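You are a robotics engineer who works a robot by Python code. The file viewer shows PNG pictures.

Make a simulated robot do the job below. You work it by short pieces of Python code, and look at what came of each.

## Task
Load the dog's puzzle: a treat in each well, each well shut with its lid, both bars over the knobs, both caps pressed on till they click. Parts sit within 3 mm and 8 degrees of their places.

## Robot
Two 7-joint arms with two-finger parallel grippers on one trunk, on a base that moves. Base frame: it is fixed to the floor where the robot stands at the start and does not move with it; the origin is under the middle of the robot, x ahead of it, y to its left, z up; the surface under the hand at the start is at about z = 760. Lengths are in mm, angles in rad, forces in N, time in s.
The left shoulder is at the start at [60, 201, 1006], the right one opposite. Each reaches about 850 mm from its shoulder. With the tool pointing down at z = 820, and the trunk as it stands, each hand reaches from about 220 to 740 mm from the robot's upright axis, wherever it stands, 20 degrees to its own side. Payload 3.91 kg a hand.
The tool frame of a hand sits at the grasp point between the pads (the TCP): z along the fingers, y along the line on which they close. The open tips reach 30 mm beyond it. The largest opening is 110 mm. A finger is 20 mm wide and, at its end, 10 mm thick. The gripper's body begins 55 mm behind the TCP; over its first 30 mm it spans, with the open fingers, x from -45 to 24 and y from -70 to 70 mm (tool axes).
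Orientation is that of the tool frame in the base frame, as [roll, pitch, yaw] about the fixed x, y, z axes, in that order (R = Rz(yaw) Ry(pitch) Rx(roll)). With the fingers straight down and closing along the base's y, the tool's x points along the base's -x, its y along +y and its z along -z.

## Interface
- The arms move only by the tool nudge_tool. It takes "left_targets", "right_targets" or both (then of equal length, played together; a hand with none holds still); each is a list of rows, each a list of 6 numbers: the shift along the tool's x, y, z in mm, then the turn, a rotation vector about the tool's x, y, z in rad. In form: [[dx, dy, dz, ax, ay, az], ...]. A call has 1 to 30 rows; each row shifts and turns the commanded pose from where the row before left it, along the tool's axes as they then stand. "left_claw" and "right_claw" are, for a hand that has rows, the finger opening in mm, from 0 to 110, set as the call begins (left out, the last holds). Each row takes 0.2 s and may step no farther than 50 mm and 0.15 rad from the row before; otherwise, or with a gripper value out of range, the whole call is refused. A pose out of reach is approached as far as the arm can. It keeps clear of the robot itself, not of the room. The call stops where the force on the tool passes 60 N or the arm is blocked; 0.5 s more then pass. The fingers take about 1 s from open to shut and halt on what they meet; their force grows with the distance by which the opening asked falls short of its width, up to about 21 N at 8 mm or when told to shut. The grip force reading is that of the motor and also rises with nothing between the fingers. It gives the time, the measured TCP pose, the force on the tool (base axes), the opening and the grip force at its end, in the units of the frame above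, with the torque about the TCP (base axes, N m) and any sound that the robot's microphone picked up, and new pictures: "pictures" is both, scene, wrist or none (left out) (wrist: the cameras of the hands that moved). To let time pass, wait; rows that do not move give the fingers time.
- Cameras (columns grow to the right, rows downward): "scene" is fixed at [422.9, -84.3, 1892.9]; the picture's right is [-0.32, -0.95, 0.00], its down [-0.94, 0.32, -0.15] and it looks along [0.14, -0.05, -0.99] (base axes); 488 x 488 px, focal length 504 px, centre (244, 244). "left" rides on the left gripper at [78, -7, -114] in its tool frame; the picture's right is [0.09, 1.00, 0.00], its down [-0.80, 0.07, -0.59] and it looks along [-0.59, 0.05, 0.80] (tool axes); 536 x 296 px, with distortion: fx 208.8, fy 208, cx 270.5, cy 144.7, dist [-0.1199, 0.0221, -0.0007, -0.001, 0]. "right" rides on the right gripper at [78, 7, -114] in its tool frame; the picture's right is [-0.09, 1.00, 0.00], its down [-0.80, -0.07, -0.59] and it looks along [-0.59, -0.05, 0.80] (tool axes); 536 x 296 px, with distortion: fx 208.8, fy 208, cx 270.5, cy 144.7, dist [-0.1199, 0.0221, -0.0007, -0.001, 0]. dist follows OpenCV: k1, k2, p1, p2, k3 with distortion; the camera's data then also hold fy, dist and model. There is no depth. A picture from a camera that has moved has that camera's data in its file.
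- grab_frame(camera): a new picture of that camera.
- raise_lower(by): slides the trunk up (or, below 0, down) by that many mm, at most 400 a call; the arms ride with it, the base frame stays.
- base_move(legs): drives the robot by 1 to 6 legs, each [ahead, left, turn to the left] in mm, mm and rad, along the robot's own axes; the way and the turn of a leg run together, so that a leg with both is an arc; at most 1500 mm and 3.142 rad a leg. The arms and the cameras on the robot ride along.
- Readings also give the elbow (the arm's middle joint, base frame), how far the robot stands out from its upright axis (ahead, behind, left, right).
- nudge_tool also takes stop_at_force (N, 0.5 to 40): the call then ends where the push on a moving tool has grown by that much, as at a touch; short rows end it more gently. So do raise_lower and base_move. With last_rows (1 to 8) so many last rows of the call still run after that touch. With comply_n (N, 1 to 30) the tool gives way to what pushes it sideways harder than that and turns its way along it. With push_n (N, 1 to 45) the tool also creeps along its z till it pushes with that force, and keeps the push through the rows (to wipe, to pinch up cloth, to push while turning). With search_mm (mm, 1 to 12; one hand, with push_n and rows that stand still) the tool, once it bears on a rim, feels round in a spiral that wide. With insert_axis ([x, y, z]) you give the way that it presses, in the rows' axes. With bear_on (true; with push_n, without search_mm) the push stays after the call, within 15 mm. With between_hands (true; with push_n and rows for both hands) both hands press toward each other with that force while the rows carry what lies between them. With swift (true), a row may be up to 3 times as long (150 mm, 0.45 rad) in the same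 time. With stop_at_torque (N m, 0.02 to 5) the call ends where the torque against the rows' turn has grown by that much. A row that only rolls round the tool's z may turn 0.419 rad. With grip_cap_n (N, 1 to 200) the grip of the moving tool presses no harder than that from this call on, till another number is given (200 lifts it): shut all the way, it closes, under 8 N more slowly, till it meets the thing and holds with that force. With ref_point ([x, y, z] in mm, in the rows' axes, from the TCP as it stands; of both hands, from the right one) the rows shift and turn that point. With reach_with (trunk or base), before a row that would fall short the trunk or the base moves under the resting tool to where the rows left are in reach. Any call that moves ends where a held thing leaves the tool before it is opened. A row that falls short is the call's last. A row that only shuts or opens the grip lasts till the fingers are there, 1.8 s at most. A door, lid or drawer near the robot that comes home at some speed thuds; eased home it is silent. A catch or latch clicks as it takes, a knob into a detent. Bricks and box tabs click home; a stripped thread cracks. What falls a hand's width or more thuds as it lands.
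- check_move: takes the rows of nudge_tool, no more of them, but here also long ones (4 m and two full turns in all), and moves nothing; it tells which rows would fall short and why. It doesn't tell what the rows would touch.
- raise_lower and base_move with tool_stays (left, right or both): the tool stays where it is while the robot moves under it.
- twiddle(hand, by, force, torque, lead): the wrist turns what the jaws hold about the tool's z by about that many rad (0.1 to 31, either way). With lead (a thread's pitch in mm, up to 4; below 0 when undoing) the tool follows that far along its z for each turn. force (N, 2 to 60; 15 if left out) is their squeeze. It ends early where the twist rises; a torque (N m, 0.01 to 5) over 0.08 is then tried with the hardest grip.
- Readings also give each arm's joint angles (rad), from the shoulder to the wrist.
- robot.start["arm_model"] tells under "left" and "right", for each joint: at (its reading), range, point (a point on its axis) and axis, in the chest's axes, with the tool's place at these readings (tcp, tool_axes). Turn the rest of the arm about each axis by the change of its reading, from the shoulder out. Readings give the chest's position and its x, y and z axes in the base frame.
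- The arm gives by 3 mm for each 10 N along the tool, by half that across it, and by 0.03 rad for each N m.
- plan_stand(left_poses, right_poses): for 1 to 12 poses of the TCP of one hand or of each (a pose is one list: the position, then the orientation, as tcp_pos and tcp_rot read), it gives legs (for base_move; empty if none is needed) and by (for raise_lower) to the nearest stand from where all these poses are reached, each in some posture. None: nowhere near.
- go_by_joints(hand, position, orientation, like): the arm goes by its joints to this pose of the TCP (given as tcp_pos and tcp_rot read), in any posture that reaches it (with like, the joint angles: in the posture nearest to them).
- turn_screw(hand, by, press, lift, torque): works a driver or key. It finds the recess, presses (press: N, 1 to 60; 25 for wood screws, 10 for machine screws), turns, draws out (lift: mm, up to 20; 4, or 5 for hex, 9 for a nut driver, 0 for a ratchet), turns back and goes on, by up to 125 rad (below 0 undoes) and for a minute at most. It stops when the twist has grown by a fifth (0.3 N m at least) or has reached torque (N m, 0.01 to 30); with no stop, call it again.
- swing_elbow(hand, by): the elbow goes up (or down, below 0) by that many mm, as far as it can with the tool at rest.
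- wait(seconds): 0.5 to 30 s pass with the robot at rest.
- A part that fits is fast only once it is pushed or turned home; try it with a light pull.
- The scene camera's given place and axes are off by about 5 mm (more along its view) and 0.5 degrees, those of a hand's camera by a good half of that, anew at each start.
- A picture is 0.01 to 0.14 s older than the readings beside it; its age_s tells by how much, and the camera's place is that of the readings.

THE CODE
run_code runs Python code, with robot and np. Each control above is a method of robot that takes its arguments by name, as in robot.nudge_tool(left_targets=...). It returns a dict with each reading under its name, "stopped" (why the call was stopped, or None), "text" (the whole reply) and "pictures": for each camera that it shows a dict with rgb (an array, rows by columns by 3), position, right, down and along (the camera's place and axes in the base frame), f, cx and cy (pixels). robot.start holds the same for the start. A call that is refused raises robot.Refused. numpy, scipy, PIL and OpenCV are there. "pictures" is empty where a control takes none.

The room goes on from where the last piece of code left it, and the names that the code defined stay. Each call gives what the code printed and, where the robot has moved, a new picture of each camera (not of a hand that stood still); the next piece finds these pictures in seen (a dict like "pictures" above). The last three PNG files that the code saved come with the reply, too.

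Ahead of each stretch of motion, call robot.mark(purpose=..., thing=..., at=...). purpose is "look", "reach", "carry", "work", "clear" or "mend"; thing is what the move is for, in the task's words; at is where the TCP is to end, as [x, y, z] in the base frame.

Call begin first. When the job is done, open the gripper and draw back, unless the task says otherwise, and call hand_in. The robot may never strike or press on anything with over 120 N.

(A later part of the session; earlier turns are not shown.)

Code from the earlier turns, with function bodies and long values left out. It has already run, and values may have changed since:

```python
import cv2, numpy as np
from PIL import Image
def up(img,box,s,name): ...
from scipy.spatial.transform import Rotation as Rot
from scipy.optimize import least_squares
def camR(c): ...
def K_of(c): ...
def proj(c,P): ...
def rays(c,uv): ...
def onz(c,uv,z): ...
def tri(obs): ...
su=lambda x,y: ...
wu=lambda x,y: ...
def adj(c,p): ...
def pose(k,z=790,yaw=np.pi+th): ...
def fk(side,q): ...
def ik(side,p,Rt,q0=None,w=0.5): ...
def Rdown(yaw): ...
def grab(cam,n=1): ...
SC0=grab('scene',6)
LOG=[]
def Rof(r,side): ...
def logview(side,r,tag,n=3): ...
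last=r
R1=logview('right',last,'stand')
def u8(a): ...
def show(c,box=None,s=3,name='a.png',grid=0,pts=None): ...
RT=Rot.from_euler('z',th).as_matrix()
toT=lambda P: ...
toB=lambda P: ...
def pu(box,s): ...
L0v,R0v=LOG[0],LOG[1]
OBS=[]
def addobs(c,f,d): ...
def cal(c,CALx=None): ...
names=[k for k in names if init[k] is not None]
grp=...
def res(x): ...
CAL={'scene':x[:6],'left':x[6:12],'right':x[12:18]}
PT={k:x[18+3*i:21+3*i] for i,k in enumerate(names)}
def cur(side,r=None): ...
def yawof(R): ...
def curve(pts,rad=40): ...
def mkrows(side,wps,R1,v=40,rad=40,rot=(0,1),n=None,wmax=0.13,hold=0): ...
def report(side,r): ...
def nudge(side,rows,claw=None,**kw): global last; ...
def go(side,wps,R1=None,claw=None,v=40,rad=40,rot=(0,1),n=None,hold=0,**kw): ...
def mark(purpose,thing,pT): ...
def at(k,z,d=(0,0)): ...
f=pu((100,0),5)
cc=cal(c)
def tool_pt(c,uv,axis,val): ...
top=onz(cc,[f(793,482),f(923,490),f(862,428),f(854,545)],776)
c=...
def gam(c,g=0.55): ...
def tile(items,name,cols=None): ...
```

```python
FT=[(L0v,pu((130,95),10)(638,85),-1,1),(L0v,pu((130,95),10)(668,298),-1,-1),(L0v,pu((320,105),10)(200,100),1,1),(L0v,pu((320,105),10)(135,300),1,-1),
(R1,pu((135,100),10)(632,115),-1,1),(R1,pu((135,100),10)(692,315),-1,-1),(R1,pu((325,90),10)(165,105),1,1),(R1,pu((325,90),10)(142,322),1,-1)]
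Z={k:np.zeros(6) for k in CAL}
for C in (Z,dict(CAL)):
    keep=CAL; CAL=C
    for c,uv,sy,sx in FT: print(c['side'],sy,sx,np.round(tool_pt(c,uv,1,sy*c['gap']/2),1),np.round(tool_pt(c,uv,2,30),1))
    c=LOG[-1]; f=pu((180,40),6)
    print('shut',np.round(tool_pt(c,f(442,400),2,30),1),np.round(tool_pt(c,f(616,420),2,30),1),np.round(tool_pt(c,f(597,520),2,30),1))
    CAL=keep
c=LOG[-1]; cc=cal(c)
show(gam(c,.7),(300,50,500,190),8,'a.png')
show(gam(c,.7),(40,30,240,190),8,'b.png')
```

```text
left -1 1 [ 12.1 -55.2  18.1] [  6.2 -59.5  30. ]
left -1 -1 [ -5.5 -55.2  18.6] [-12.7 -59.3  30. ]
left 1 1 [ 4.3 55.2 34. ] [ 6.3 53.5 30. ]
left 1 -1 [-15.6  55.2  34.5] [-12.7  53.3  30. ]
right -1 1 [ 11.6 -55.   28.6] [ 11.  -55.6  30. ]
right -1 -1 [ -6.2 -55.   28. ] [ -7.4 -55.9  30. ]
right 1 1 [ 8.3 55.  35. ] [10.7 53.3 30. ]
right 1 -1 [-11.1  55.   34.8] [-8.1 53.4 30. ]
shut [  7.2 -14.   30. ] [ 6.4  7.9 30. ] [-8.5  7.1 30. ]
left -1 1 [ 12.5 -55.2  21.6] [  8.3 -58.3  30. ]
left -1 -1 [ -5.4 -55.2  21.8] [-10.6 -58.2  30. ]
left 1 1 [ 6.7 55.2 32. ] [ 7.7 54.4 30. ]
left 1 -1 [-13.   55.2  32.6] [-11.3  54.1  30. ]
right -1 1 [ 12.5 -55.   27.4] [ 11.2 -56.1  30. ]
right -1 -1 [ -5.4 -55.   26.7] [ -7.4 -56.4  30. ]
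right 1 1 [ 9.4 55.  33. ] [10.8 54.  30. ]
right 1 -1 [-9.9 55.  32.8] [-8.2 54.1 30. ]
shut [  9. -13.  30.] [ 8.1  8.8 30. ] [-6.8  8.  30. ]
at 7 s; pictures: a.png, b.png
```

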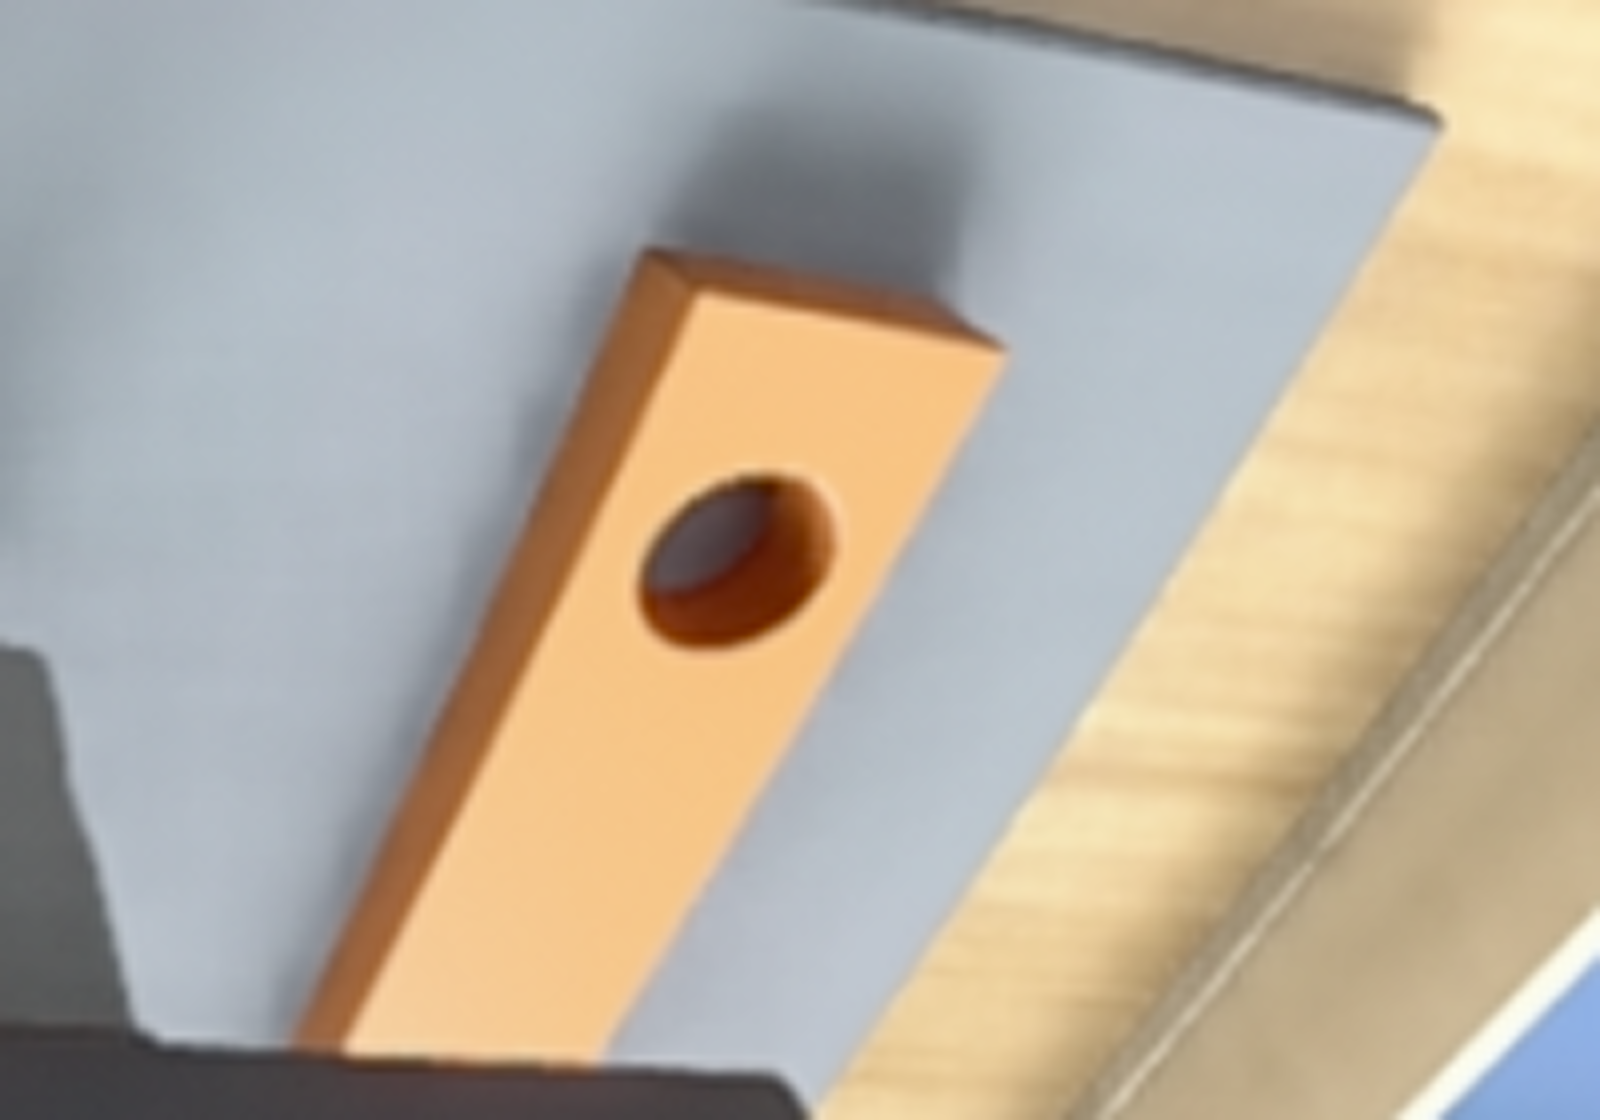

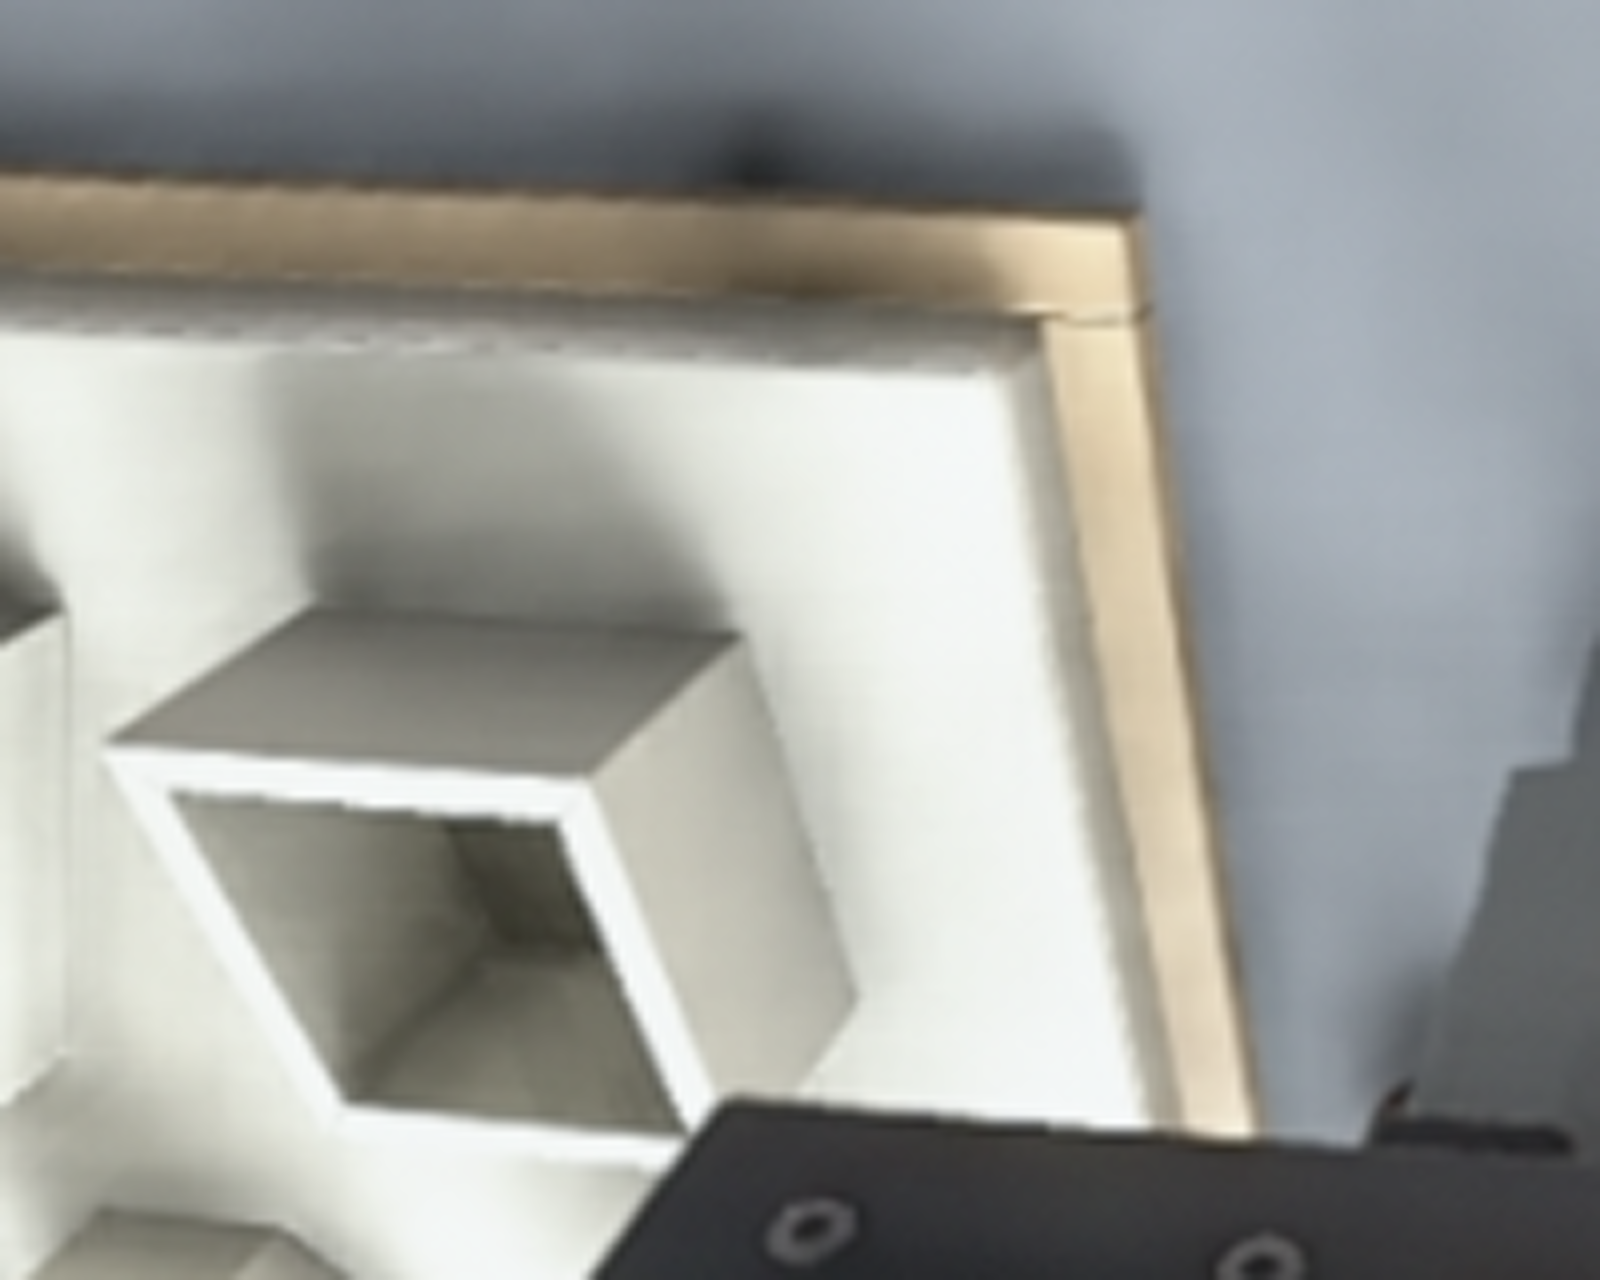

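```python
Lh,Lg=LOG[-2],LOG[-1]
addobs(Lh,pu((100,0),5),{'matNL':(1702,256),'bLc0':(1322,333),'bLc1':(1482,368),'bLb0':(1300,317),'bNL':(512,218),'sqo0':(245,482),'sqb0':(303,428),'sqb1':(346,627),'sqi0':(25,490),'sqi1':(222,500),'sqi2':(268,682),'sqi3':(90,666),'whNL':(452,293)})
addobs(Lg,pu((300,50),8),{'matNL':(1443,127),'bLc0':(698,290),'bLc1':(1008,349),'bLb0':(648,248),'bL4':(737,562)})
addobs(Lg,pu((40,30),8),{'bNL':(1132,218),'sqo0':(588,778),'sqb0':(744,632),'sqb1':(860,998),'sqi0':(168,790),'sqi1':(558,820),'sqi2':(688,1136),'sqi3':(343,1103),'whNL':(997,378)})
addobs(SC0,su,{'matNL':(58,791),'bNL':(450,757)})
addobs(R0v,wu,{'matNL':(1551,441),'bNL':(1368,412)})
addobs(L0v,wu,{'matNL':(1163,373),'bNL':(946,297)})
FT+=[(Lg,pu((180,40),6)(616,420),1,1),(Lh,pu((100,0),5)(1012,558),1,1),(Lh,pu((100,0),5)(990,660),1,-1)]
grp['wz']+=['sqo0','sqi0','sqi1','sqi2','sqi3']; grp['bz']+=['bLc0','bLc1']; grp['oz']+=['bNL']
def BA():
    global CAL,PT,names
    from collections import Counter
    cnt=Counter(k for _,k,_ in OBS); names=sorted(k for k in cnt if cnt[k]>1)
    init={k:tri([(cal(c),uv) for c,kk,uv in OBS if kk==k])[0] for k in names}
    views={}
    for c,k,uv in OBS:
        if k in init: views.setdefault(id(c),(c,[],[])); views[id(c)][1].append(names.index(k)); views[id(c)][2].append(uv)
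    def res(x):
        C={'scene':x[:6],'left':x[6:12],'right':x[12:18]}; P=x[19:].reshape(-1,3); r=[]
        for c,ii,uv in views.values(): r+=list(((proj(cal(c,C),P[ii])-np.array(uv))/0.35).ravel())
        for g in grp.values():
            z=np.array([P[names.index(k),2] for k in g if k in init]); r+=list((z-z.mean())/0.2)
        for c,uv,sy,sx in FT:
            Pw=toT(c['tp']+c['tR']@np.array([sx*x[18],sy*c['gap']/2,30.])); r+=list((proj(cal(c,C),Pw)[0]-uv)/0.4)
        r+=list(x[0:6]/[4,4,8,.007,.007,.007])+list(x[6:12]/[2.5,2.5,2.5,.004,.004,.004])+list(x[12:18]/[2.5,2.5,2.5,.004,.004,.004])
        return np.array(r)
    o=least_squares(res,np.r_[CAL['scene'],CAL['left'],CAL['right'],9.5,np.concatenate([init[k] for k in names])],loss='soft_l1',x_scale='jac'); x=o.x
    CAL={'scene':x[:6],'left':x[6:12],'right':x[12:18]}; PT={k:x[19+3*i:22+3*i] for i,k in enumerate(names)}
    print({k:np.round(v,4) for k,v in CAL.items()},x[18], np.sqrt(np.mean(o.fun**2)))
BA()
for k in names: print(k,np.round(PT[k],1))
for c,uv,sy,sx in FT: print(c['side'],sy,sx,np.round(tool_pt(c,uv,2,30),1),c['gap']/2)
SC1=grab('scene',3)
tile([(gam(Lg,.7),(225,140,295,190),12),(SC1,(65,235,135,285),12)],'a.png')
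```

```text
{'scene': array([-2.1144,  0.1804, -9.6078, -0.0056,  0.0011, -0.0123]), 'left': array([ 2.5786,  2.5158,  3.1647, -0.0027, -0.0056,  0.0019]), 'right': array([-1.794 ,  1.1818, -1.2438, -0.0001,  0.006 , -0.0011])} 9.376657910629623 0.94658594294135
bF0 [857.7 198.9 773.6]
bF1 [853.3 115.5 773.6]
bF2 [850.9  63.7 773.6]
bF3 [847.7  11.5 773.6]
bFL [682.2 319.6 767.9]
bFR [678.  -69.2 767.9]
bL0 [775.8 464.3 773.6]
bL1 [692.1 467.9 773.6]
bL2 [639.8 470.6 773.6]
bL3 [587.4 472.7 773.6]
bL4 [504.8 476.9 773.6]
bLb0 [480.3 464.9 757.2]
bLc0 [478.7 461.4 773.6]
bLc1 [480.4 494.  773.6]
bNL [473.5 321.6 767.8]
bNR [469.3 -65.1 767.9]
cap1 [769.7 335.8 771.8]
cap2 [710.7 383.4 771.8]
cirA [722.1 -54.1 798.1]
cirB [ 676.8 -244.1  798.2]
hexA [741.1  49.1 798.1]
hexB [ 727.6 -151.3  798.1]
matNL [456.5 538.2 761.9]
sqF [738.7 149.3 798.1]
sqN [ 508.5 -100.2  798.1]
sqb0 [510.9 280.9 773.7]
sqb1 [552.1 282.8 777.1]
sqi0 [512.7 243.6 801.9]
sqi1 [513.1 279.3 801.9]
sqi2 [548.9 278.3 801.9]
sqi3 [548.3 242.9 801.9]
sqo0 [509.  283.7 801.9]
t1 [866.1 362.9 772.5]
t2 [856.1 269.6 772.5]
t3 [805.5  29.5 772.6]
t4 [ 792.2 -201.6  772.6]
t5 [ 841.9 -260.2  772.6]
t6 [ 522.9 -263.3  772.6]
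t7 [580.7 345.4 772.6]
t8 [515.2 384.3 772.6]
triL [769.2 271.2 798.2]
triLa [807.7 281.2 773. ]
triLb [740.8 301.1 772.9]
triLc [757.5 232.9 772.9]
triR [ 573.1 -210.1  798.1]
triRa [ 609.8 -226.9  772.9]
triRb [ 568.9 -169.7  772.9]
triRc [ 540.  -233.4  772.9]
wCirF [622.4 260.3 801.9]
wCirN [528.5  74.8 801.9]
wHexF [621.7 176.9 801.9]
wHexN [528.   -8.7 801.9]
wSqF [620.2  73.3 801.9]
wSqN [529.2 261.1 801.9]
whNL [481.4 316.2 785.2]
left -1 1 [  9.5 -55.7  30. ] 55.2
left -1 -1 [ -9.1 -55.6  30. ] 55.2
left 1 1 [ 9.3 55.2 30. ] 55.2
left 1 -1 [-9.4 55.  30. ] 55.2
right -1 1 [  9.6 -54.7  30. ] 55.0
right -1 -1 [ -8.9 -54.9  30. ] 55.0
right 1 1 [ 9.4 54.9 30. ] 55.0
right 1 -1 [-9.4 54.9 30. ] 55.0
left 1 1 [ 9.5 10.3 30. ] 10.0
left 1 1 [ 8.5 26.7 30. ] 25.25
left 1 -1 [-9.9 26.3 30. ] 25.25
at 7 s; pictures: a.png
```

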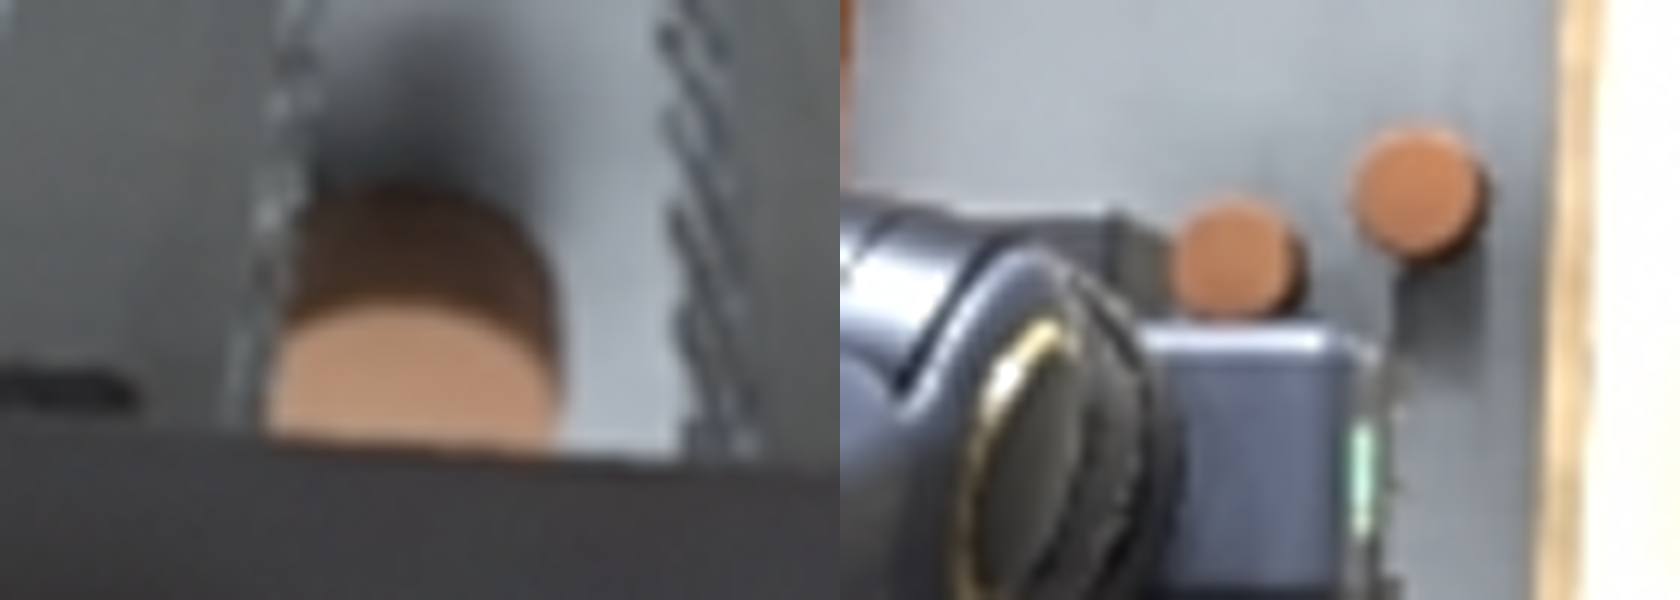

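```python
for k in names:
    o=[(cal(c),uv) for c,kk,uv in OBS if kk==k and (c is Lh or c is Lg)]
    if len(o)==2: P,r=tri(o); print(k,np.round(P,1),r)
from collections import defaultdict
d=defaultdict(list)
for c,k,uv in OBS:
    if k in PT: d[(c.get('side'),c.get('tag'))].append(proj(cal(c),PT[k])[0]-uv)
for k,v in d.items(): print(k,np.round(np.mean(v,0),2),np.round(np.std(v,0),2))
r=robot.wait(seconds=0.5); print(r['text'])
print(Lg['position'],Lg['tp']+Lg['tR']@np.array([78,-7,-114]),Lg['age_s'])
```

```text
bL4 [506.6 479.5 769.5] [array([-0.2,  0.2]), array([ 0.3, -0.2])]
bLb0 [479.6 464.  759.1] [array([-0.4,  0.5]), array([ 0.5, -0.5])]
bLc0 [480.  464.8 768.3] [array([-0.5,  0.6]), array([ 0.7, -0.6])]
bLc1 [481.7 497.7 769. ] [array([-0.1,  0.2]), array([ 0.2, -0.2])]
bNL [472.  323.5 773. ] [array([0.1, 0.2]), array([-0.2, -0.2])]
matNL [456.3 536.  764.4] [array([-0. ,  0.1]), array([ 0.1, -0.1])]
sqb0 [510.8 280.9 773.8] [array([0.2, 0.2]), array([-0.2, -0.2])]
sqb1 [552.1 282.7 777. ] [array([0.2, 0.1]), array([-0.3, -0.2])]
sqi0 [512.7 243.4 801.8] [array([0.3, 0.3]), array([-0.4, -0.4])]
sqi1 [512.4 279.7 802.6] [array([0.5, 0.5]), array([-0.7, -0.5])]
sqi2 [549.7 277.5 801. ] [array([0.1, 0.1]), array([-0.1, -0.1])]
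sqi3 [547.8 243.4 802.4] [array([0.1, 0.1]), array([-0.1, -0.1])]
sqo0 [508.7 284.1 802.3] [array([-0.,  0.]), array([0., 0.])]
whNL [481.5 316.2 785.2] [array([-0.1, -0.1]), array([0.2, 0.2])]
(None, None) [-0.02  0.01] [0.27 0.24]
('right', 'stand') [ 0.06 -0.02] [0.35 0.34]
('left', 'stand') [0.08 0.02] [0.2  0.25]
('left', 'start') [-0.05 -0.05] [0.37 0.33]
('right', 'start') [-0.06  0.07] [0.6  0.55]
('left', 't8 hover') [-0.12  0.2 ] [0.47 0.33]
('left', 't8 grip') [ 0.03 -0.1 ] [0.3  0.18]
t: 7.8
left_tcp_pos: [613.7, 188.5, 798.5]
left_tcp_rot: [3.136, 0.004, 2.804]
left_contact_force: [-0.9, -1.4, 2.1]
left_mean force: [-0.83, -1.81, 2.1]
left_ft_torque: [-0.06, 0.04, 0.04]
left_finger_gap: 20.1
left_grasp_force: 1.3
left_joint angles: [-0.145, 0.478, -0.398, 2.292, -0.494, 0.365, 0.253]
left_elbow: [513.0, 243.9, 1295.4]
right_tcp_pos: [465.5, -320.6, 1011.5]
right_tcp_rot: [-3.139, 0.002, 2.801]
right_contact_force: [1.0, 0.5, -0.3]
right_mean force: [0.21, 0.29, -0.18]
right_ft_torque: [0.01, 0.04, 0.02]
right_finger_gap: 110.0
right_grasp_force: 0.1
right_joint angles: [0.005, 0.012, 0.031, 1.946, -0.375, 1.215, 0.164]
right_elbow: [172.8, -272.6, 1319.4]
trunk travel left (down, up): [-450.0, 140.0]
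robot x, y, heading: [221.4, 47.7, -0.341]
stands out: [400.0, 287.0, 348.0, 378.0]
chest position: [221.0, 51.9, 1005.4]
chest axes: [[0.9429, -0.3331, -0.002], [0.3331, 0.9429, -0.0034], [0.003, 0.0025, 1.0]]
[537.8 206.5 910.2] [536.94356273 206.87931558 912.14615796] 0.118
at 8 s; pictures: scene
```

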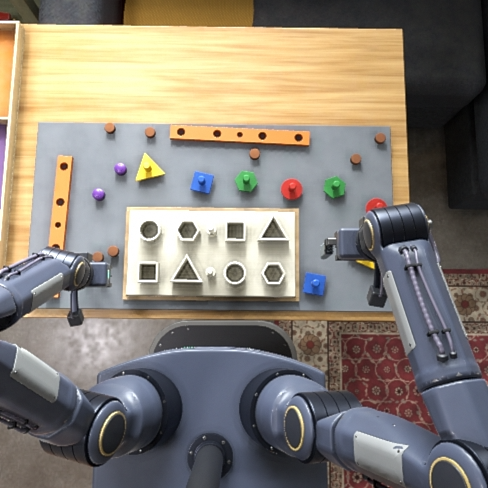

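```python
for c in LOG:
    print(c['side'],c['tag'],np.round(c['tR'].T@(c['position']-c['tp']),2),np.round(c['tR'].T@c['along'],4),np.round(c['tR'].T@c['right'],4))
for i in range(3):
    g=robot.grab_frame(camera='left'); c=g['pictures']['left']; print(c['position'],c['along'],c['right'],[k for k in g])
print(seen.keys())
def fkT(side,r):
    p,R,pts=fk(side,r[side+'_joint angles']); Rc=np.array(r['chest axes']).T
    return toT(Rc@p+r['chest position']), RT.T@Rc@R
p,R=fkT('left',last); print(p,cur('left')[0], np.degrees(Rot.from_matrix(R@cur('left')[1].T).as_rotvec()))
```

```text
left start [  77.92   -7.23 -113.51] [-0.5925  0.0529  0.8038] [0.089  0.9961 0.    ]
right start [  78.3     8.19 -113.2 ] [-0.5922 -0.0518  0.804 ] [-0.0861  0.9964  0.0006]
left stand [  76.66   -7.55 -113.25] [-0.592   0.0492  0.8043] [0.0883 0.9961 0.0041]
right stand [  78.63    6.67 -112.58] [-0.591  -0.0527  0.8049] [-0.0876  0.9962  0.0009]
left t8 hover [  76.85   -6.31 -113.03] [-0.592   0.0536  0.8041] [ 0.085   0.9964 -0.0037]
left t8 grip [  77.07   -7.09 -112.05] [-0.5914  0.051   0.8048] [0.0871 0.9962 0.0009]
[537.9 206.8 910.2] [ 0.5798 -0.144  -0.8019] [0.2474 0.9689 0.0049] ['stopped', 'text', 'taken', 'pictures']
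[537.9 206.8 910.2] [ 0.5798 -0.144  -0.8019] [0.2474 0.9689 0.0049] ['stopped', 'text', 'taken', 'pictures']
[537.9 206.8 910.2] [ 0.5798 -0.144  -0.8019] [0.2474 0.9689 0.0049] ['stopped', 'text', 'taken', 'pictures']
dict_keys(['scene', 'right', 'left'])
[513.6396644  370.9299489  799.15723799] [516.18759174 381.20103637 798.5       ] [ 0.67600242  0.04210991 -0.03253511]
at 8 s; pictures: none, as the robot has not moved
```

```python
f1=pu((225,140),12); f2=pu((65,235),12)
uvS=f2(1232-840,260)
cc=cal(Lg)
for z in (772,776,780,784):
    P=onz(cal(SC1),uvS,z)[0]; e=onz(cc,[f1(400,303),f1(270,415),f1(560,432)],z)
    print(z,'scene centre',np.round(P,1),'t7',np.round(onz(cal(SC1),f2(1414-840,190),z)[0],1),'wrist near edge',np.round(e[0],1),'width',np.round(np.linalg.norm(e[1]-e[2]),1))
for z in (758,762,766,770): print(z,onz(cc,f1(410,185),z))
print(onz(cal(SC1),[f2(1172-840,260),f2(1292-840,260),f2(1414-840,128),f2(1414-840,255)],774))
```

```text
772 scene centre [568.3 379.2 772. ] t7 [581.3 346.1 772. ] wrist near edge [560.3 376.5 772. ] width 22.1
776 scene centre [567.8 378.  776. ] t7 [580.7 345.  776. ] wrist near edge [556.6 376.5 776. ] width 21.4
780 scene centre [567.2 376.9 780. ] t7 [580.1 344.  780. ] wrist near edge [552.9 376.5 780. ] width 20.8
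784 scene centre [566.7 375.7 784. ] t7 [579.6 343.  784. ] wrist near edge [549.3 376.5 784. ] width 20.1
758 [[560.72079228 376.72854242 758.        ]]
762 [[557.37629062 376.70744971 762.        ]]
766 [[554.03178897 376.68635699 766.        ]]
770 [[550.68728731 376.66526427 770.        ]]
[[568.03565149 389.63353489 774.        ]
 [567.98907638 367.54009259 774.        ]
 [592.56450228 345.97437666 774.        ]
 [568.87141557 345.10735466 774.        ]]
at 8 s; pictures: none, as the robot has not moved
```

```python
T8=np.array([567.8,377.5,0]); p,_=cur('left')
mark('mend','treat',T8+[0,0,802.5])
go('left',[[p[0],p[1],832],T8+[0,0,832],T8+[0,0,822]],np.radians(-45),claw=44,v=20,rad=[20,10],rot=(0.15,0.9))
c=logview('left',last,'t8 hover2'); show(c,(130,20,400,190),6,'a.png',pts=proj(cal(c),[T8+[0,0,776]]+list(PT.values())))
```

```text
left t 10.4 p [566.6 378.2 820.7] yaw -45.09 tilt [-0.31 -0.18] F [ 0.  -0.4  0.1] M [ 0.03 -0.01 -0.02] gap 43.9 grip 0.0 stop None {"left joints allow a turn about the tool's z of": [2.967, -4.887]}
at 10 s; pictures: scene, left, a.png
```

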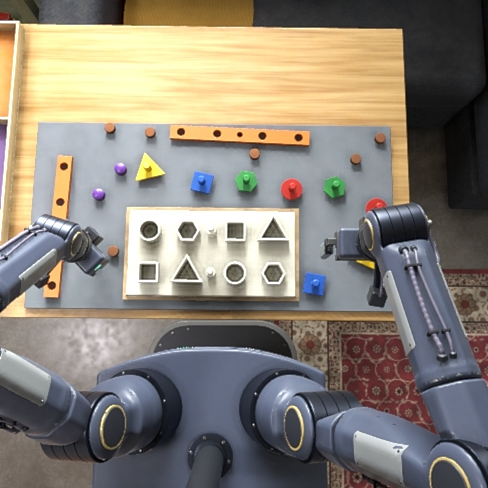

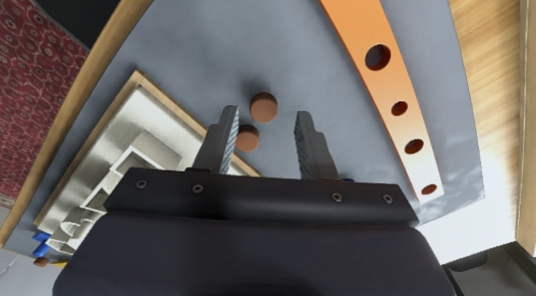

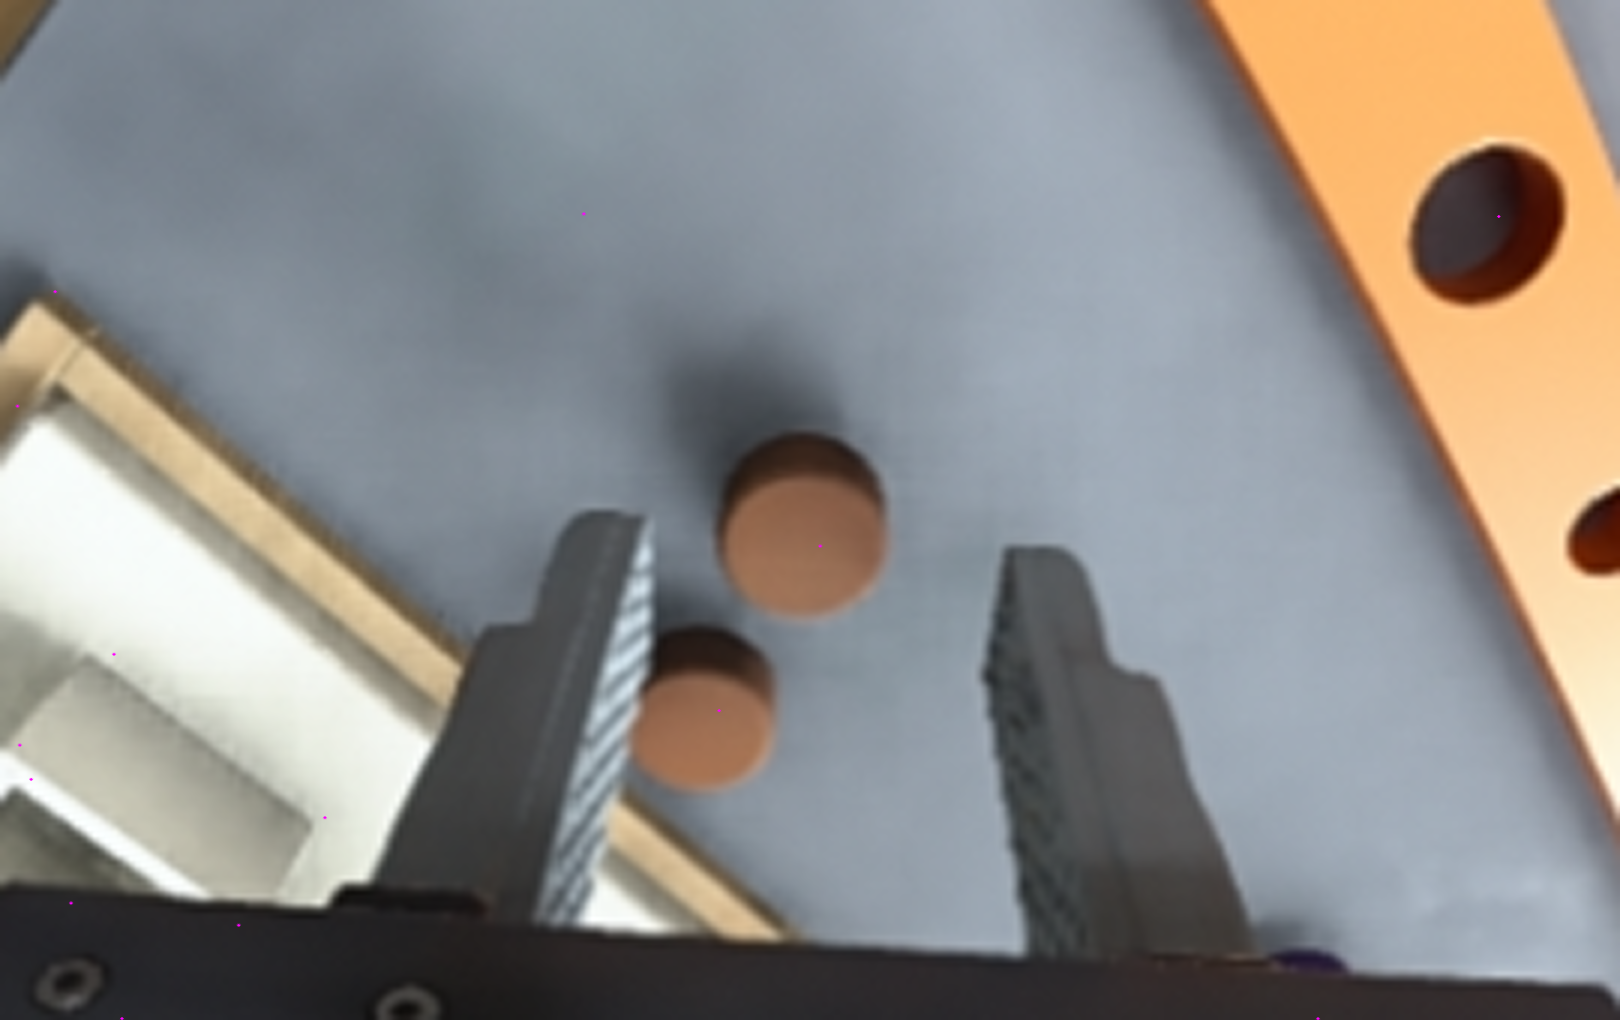

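```python
Lh2=LOG[-1]
addobs(Lh2,pu((130,20),6),{'t8b':(806,545),'t7':(701,731),'bL3':(1487,224),'bNL':(40,303),'sqb0':(88,655),'sqb1':(313,826),'sqi1':(14,787)})
OBS.append((SC1,'t8b',uvS)); OBS.append((SC1,'t7',f2(1414-840,190)))
grp['tz'].append('t8b')
FT+=[(Lh2,pu((130,20),6)(650,517),-1,1),(Lh2,pu((130,20),6)(1006,548),1,1),(Lh2,pu((130,20),6)(982,675),1,-1)]
show(gam(Lh2,.8),(340,0,500,215),6,'a.png',pts=proj(cal(Lh2),list(PT.values())))
show(gam(Lh2,.8),(10,50,210,280),6,'b.png',pts=proj(cal(Lh2),list(PT.values())))
BA()
print({k:np.round(PT[k],1).tolist() for k in ['t8','t8b','t7','bL3','bNL','matNL','wSqN','triL','bLb0']})
d=defaultdict(list)
for c,k,uv in OBS:
    if k in PT: d[(c.get('side'),c.get('tag'))].append(proj(cal(c),PT[k])[0]-uv)
for k,v in d.items(): print(k,np.round(np.mean(v,0),2),np.round(np.std(v,0),2))
for c,uv,sy,sx in FT: print(c['side'],sy,sx,np.round(tool_pt(c,uv,2,30),1),c['gap']/2)
c=Lh2;print(np.round(c['tR'].T@(c['position']-c['tp']),2),np.round(c['tR'].T@c['along'],4),np.round(c['tR'].T@c['right'],4))
```

```text
{'scene': array([-3.0772, -2.0045, -9.9397, -0.0039,  0.0014, -0.0103]), 'left': array([ 4.1793,  1.3112,  1.2831, -0.0035, -0.0055, -0.0004]), 'right': array([-1.2048,  0.6379, -2.0597, -0.0017,  0.0053, -0.0035])} 9.477934016182015 1.1351011719586046
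{'t8': [512.9, 383.1, 776.6], 't8b': [565.2, 376.2, 776.6], 't7': [578.5, 343.2, 776.7], 'bL3': [584.9, 471.4, 776.6], 'bNL': [471.7, 320.9, 771.3], 'matNL': [454.5, 536.8, 764.4], 'wSqN': [527.4, 260.7, 804.4], 'triL': [766.6, 270.4, 801.2], 'bLb0': [478.7, 464.2, 758.6]}
(None, None) [-0.02  0.01] [0.3  0.25]
('right', 'stand') [ 0.06 -0.06] [0.36 0.38]
('left', 'stand') [ 0.07 -0.04] [0.21 0.25]
('left', 'start') [-0.02  0.05] [0.41 0.3 ]
('right', 'start') [-0.08  0.2 ] [0.6  0.57]
('left', 't8 hover') [-0.19  0.09] [0.55 0.32]
('left', 't8 grip') [-0.11 -0.  ] [0.48 0.22]
('left', 't8 hover2') [ 0.36 -0.4 ] [0.39 0.36]
left -1 1 [ 10.1 -57.3  30. ] 55.2
left -1 -1 [ -8.8 -57.2  30. ] 55.2
left 1 1 [10.1 55.1 30. ] 55.2
left 1 -1 [-8.9 54.9 30. ] 55.2
right -1 1 [  9.5 -55.2  30. ] 55.0
right -1 -1 [ -9.  -55.3  30. ] 55.0
right 1 1 [ 9.6 55.1 30. ] 55.0
right 1 -1 [-9.4 55.2 30. ] 55.0
left 1 1 [10.2  9.6 30. ] 10.0
left 1 1 [ 9.2 26.2 30. ] 25.25
left 1 -1 [-9.5 25.8 30. ] 25.25
left -1 1 [  9.4 -22.5  30. ] 21.95
left 1 1 [ 8.9 23.1 30. ] 21.95
left 1 -1 [-10.7  23.   30. ] 21.95
[  77.39   -5.69 -115.36] [-0.5906  0.0517  0.8053] [0.088  0.9961 0.0007]
at 10 s; pictures: a.png, b.png
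```

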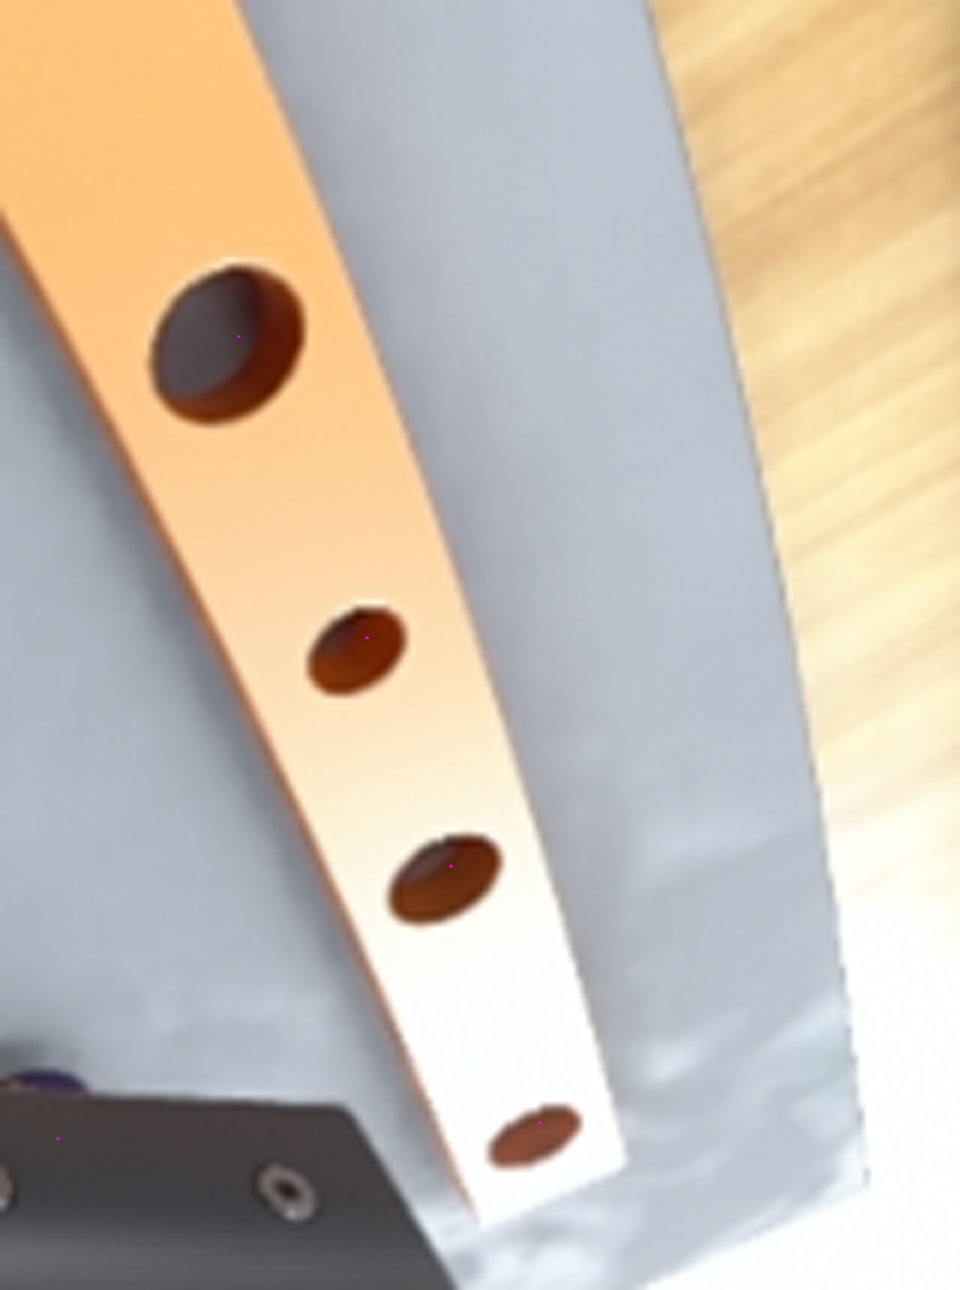

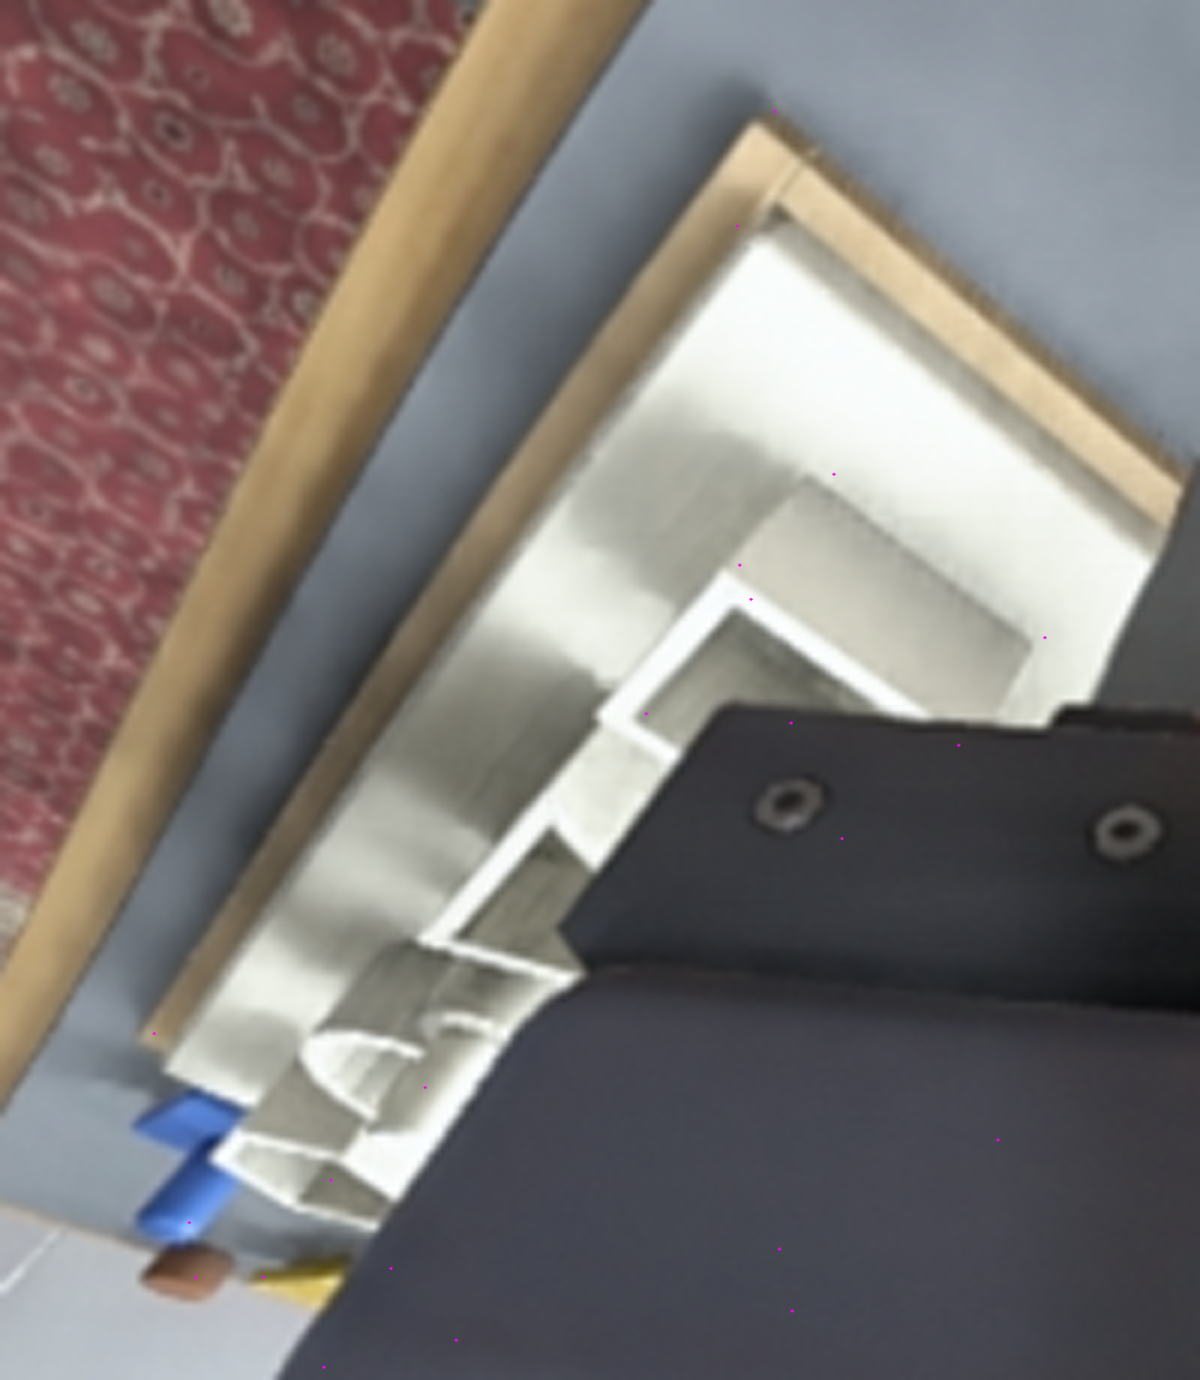

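```python
from scipy.sparse import lil_matrix
def nomR(side):
    s=1 if side=='left' else -1
    al=np.array([-0.5916,s*0.0518,0.8045]);al/=np.linalg.norm(al); ri=np.array([s*0.0875,0.9962,0]); ri-=al*(ri@al); ri/=np.linalg.norm(ri)
    return np.stack([ri,np.cross(al,ri),al],1)
NOM={'left':(np.array([77.5,-7,-113.5]),nomR('left')),'right':(np.array([77.5,7,-113.5]),nomR('right'))}
MNT={'left':np.zeros(6),'right':np.zeros(6),'scene':CAL['scene'].copy()}
def prior(c):
    if 'p0' not in c:
        mp,mR=NOM[c['side']]; Ra=RT.T@c['tR']; pa=toT(c['tp'])
        Rb=Rot.from_matrix(RT.T@camR(c)@mR.T).as_matrix(); pb=toT(c['position'])-Rb@mp
        c['pa'],c['Ra'],c['pb'],c['Rb']=pa,Ra,pb,Rb
        c['p0']=pa+0.35*(pb-pa); c['R0']=Rot.from_rotvec(0.5*Rot.from_matrix(Rb@Ra.T).as_rotvec()).as_matrix()@Ra; c['d']=np.zeros(6)
def toolpose(c,d=None):
    prior(c); d=c['d'] if d is None else d
    return c['p0']+d[:3], cv2.Rodrigues(d[3:6].astype(float))[0]@c['R0']
def mount(side,m=None):
    m=MNT[side] if m is None else m
    return NOM[side][0]+m[:3], cv2.Rodrigues(m[3:6].astype(float))[0]@NOM[side][1]
def mk(c,p,R):
    c2={k:c[k] for k in ('f','fy','cx','cy','dist') if k in c}; c2.update(position=p,right=R[:,0],down=R[:,1],along=R[:,2]); return c2
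def cal(c,m=None,d=None):
    if 'side' not in c:
        c2=adj(c,MNT['scene'] if m is None else m); return mk(c,toT(c2['position']),RT.T@camR(c2))
    p,R=toolpose(c,d); mp,mR=mount(c['side'],m); return mk(c,p+R@mp,R@mR)
def toolcam(c,m=None): return mk(c,*mount(c['side'],m))
def tool_pt(c,uv,axis,val):
    cc=toolcam(c); o=cc['position']; d=rays(cc,uv)[0]; return o+d*(val-o[axis])/d[axis]
addobs(Lh2,pu((340,0),6),{'bL2':(357,651),'bL1':(445,879),'bL0':(535,1136)})
addobs(Lh2,pu((10,50),6),{'sqi0':(633,720),'bNR':(140,1040),'sqN':(172,1226),'t6':(188,1278),'sqo0':(727,570)})
OBS[:]=[o for o in OBS if o[1] not in('whNL',)]
def BA():
    global PT,names
    from collections import Counter
    cnt=Counter(k for _,k,_ in OBS); names=sorted(k for k in cnt if cnt[k]>1)
    init={k:tri([(cal(c),uv) for c,kk,uv in OBS if kk==k])[0] for k in names}
    views={}
    for c,k,uv in OBS:
        if k in init: views.setdefault(id(c),(c,[],[])); views[id(c)][1].append(names.index(k)); views[id(c)][2].append(uv)
    V=[v for v in views.values()]; nv=len(V)
    def res(x):
        M={'scene':x[:6],'left':x[6:12],'right':x[12:18]}; D=x[19:19+6*nv].reshape(-1,6); P=x[19+6*nv:].reshape(-1,3); r=[]
        for j,(c,ii,uv) in enumerate(V):
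            r.append(((proj(cal(c,M[c.get('side','scene')],D[j]),P[ii])-np.array(uv))/0.35).ravel()); r.append(D[j]/[.6,.6,.6,.0015,.0015,.0015])
        for g in grp.values():
            z=np.array([P[names.index(k),2] for k in g if k in init]); r.append((z-z.mean())/0.2)
        for c,uv,sy,sx in FT: r.append((proj(toolcam(c,M[c['side']]),[sx*x[18],sy*c['gap']/2,30.])[0]-uv)/0.5)
        r+=[x[0:6]/[4,4,8,.007,.007,.007],x[6:12]/[2.5,2.5,2.5,.004,.004,.004],x[12:18]/[2.5,2.5,2.5,.004,.004,.004]]
        return np.concatenate(r)
    o=least_squares(res,np.r_[MNT['scene'],MNT['left'],MNT['right'],9.5,np.zeros(6*nv),np.concatenate([init[k] for k in names])],loss='soft_l1',x_scale='jac',max_nfev=30); x=o.x
    MNT.update(scene=x[:6],left=x[6:12],right=x[12:18]); PT={k:x[19+6*nv+3*i:22+6*nv+3*i] for i,k in enumerate(names)}
    for j,(c,ii,uv) in enumerate(V):
        if 'side' in c:
            c['d']=x[19+6*j:25+6*j]; p,R=toolpose(c)
            print(c['side'],c['tag'],'vs tcp',np.round(p-c['pa'],1),np.round(1e3*Rot.from_matrix(R@c['Ra'].T).as_rotvec(),1),'vs cam',np.round(p-c['pb'],1),np.round(1e3*Rot.from_matrix(R@c['Rb'].T).as_rotvec(),1))
    print({k:np.round(v,4) for k,v in MNT.items()},x[18], np.sqrt(np.mean(o.fun**2)))
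BA()
print({k:np.round(PT[k],1).tolist() for k in ['t8','t8b','t7','bL3','bNL','matNL','wSqN','triL','bLb0','sqb0']})
for c,uv,sy,sx in FT: print(c['side'],sy,sx,np.round(tool_pt(c,uv,2,30),1),c['gap']/2)
```

```text
right stand vs tcp [-0.7  0.3 -0.7] [-0.5  0.1 -0.1] vs cam [0.5 0.7 0.3] [ 0.5 -0.6  0. ]
left stand vs tcp [ 0.6 -0.5 -0. ] [-2.6 -0.2  0.1] vs cam [-0.3  0.5  0.2] [ 1.3  0.4 -0.8]
left start vs tcp [-0.6 -0.1  1.2] [ 1.4 -0.4 -0. ] vs cam [-0.4  0.1  1.1] [ 0.8  0.7 -1.6]
right start vs tcp [-0.1  0.4  0. ] [-0.3 -0.1  1.1] vs cam [ 1.  -0.5  0.3] [ 0.2  0.8 -0.1]
left t8 hover vs tcp [ 0.5 -0.1 -0.7] [ 2.2 -0.2 -0.9] vs cam [-0.1 -1.  -0.3] [-1.7  0.1  1.6]
left t8 grip vs tcp [-0.4 -1.  -0.6] [-0.9 -0.1 -0. ] vs cam [-0.8 -0.8  0.9] [ 0.  -0.4  0.2]
left t8 hover2 vs tcp [0.7 1.5 0.8] [-0.1  0.9  1.1] vs cam [-0.2  0.6 -1. ] [-0.6 -0.4  0.5]
{'left': array([ 2.4462,  2.7121,  3.2781,  0.0003, -0.0046, -0.0016]), 'right': array([ 0.1402,  0.4057, -0.1122, -0.0001,  0.0011, -0.0046]), 'scene': array([ -1.7333,   2.0755, -11.5693,  -0.0077,   0.0018,  -0.0097])} 9.364494314373639 0.802937793503727
{'t8': [513.8, 382.9, 774.8], 't8b': [566.3, 376.7, 774.8], 't7': [579.4, 343.9, 774.9], 'bL3': [585.3, 470.9, 775.5], 'bNL': [473.1, 320.8, 769.3], 'matNL': [455.2, 535.9, 762.5], 'wSqN': [529.0, 260.8, 802.9], 'triL': [767.0, 270.8, 800.1], 'bLb0': [477.4, 459.9, 764.5], 'sqb0': [508.6, 282.6, 778.2]}
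left -1 1 [  9.3 -55.5  30. ] 55.2
left -1 -1 [ -9.3 -55.4  30. ] 55.2
left 1 1 [ 9.4 55.1 30. ] 55.2
left 1 -1 [-9.2 54.9 30. ] 55.2
right -1 1 [  9.3 -54.8  30. ] 55.0
right -1 -1 [ -9.2 -55.   30. ] 55.0
right 1 1 [ 9.5 54.9 30. ] 55.0
right 1 -1 [-9.5 55.1 30. ] 55.0
left 1 1 [ 9.3 10.7 30. ] 10.0
left 1 1 [ 9.4 25.7 30. ] 25.25
left 1 -1 [-9.1 25.4 30. ] 25.25
left -1 1 [  9.6 -22.3  30. ] 21.95
left 1 1 [ 9.3 22.1 30. ] 21.95
left 1 -1 [-9.9 22.  30. ] 21.95
at 10 s; pictures: none, as the robot has not moved
```

```python
def cur(side,r=None):
    r=r or last
    return toT(r[side+'_tcp_pos']), RT.T@Rof(r,side)
p,_=cur('left'); ptrue,_=toolpose(Lh2); tgt=at('t8b',801)+(p-ptrue)
print(tgt)
go('left',[tgt],np.radians(-45),v=6,stop_at_force=2.0,hold=0)
c=logview('left',last,'t8 down2'); show(gam(c,.7),(190,60,350,180),8,'a.png',pts=proj(cal(c),list(PT.values())))
```

```text
[565.61651532 375.22622239 800.21965367]
left t 12.1 p [564.9 375.8 800.6] yaw -45.09 tilt [ 0.15 -0.06] F [-0.3  0.3 -0.3] M [ 0.01 -0.01 -0.01] gap 43.9 grip 0.1 stop None {"left joints allow a turn about the tool's z of": [2.967, -4.887]}
at 12 s; pictures: scene, left, a.png
```

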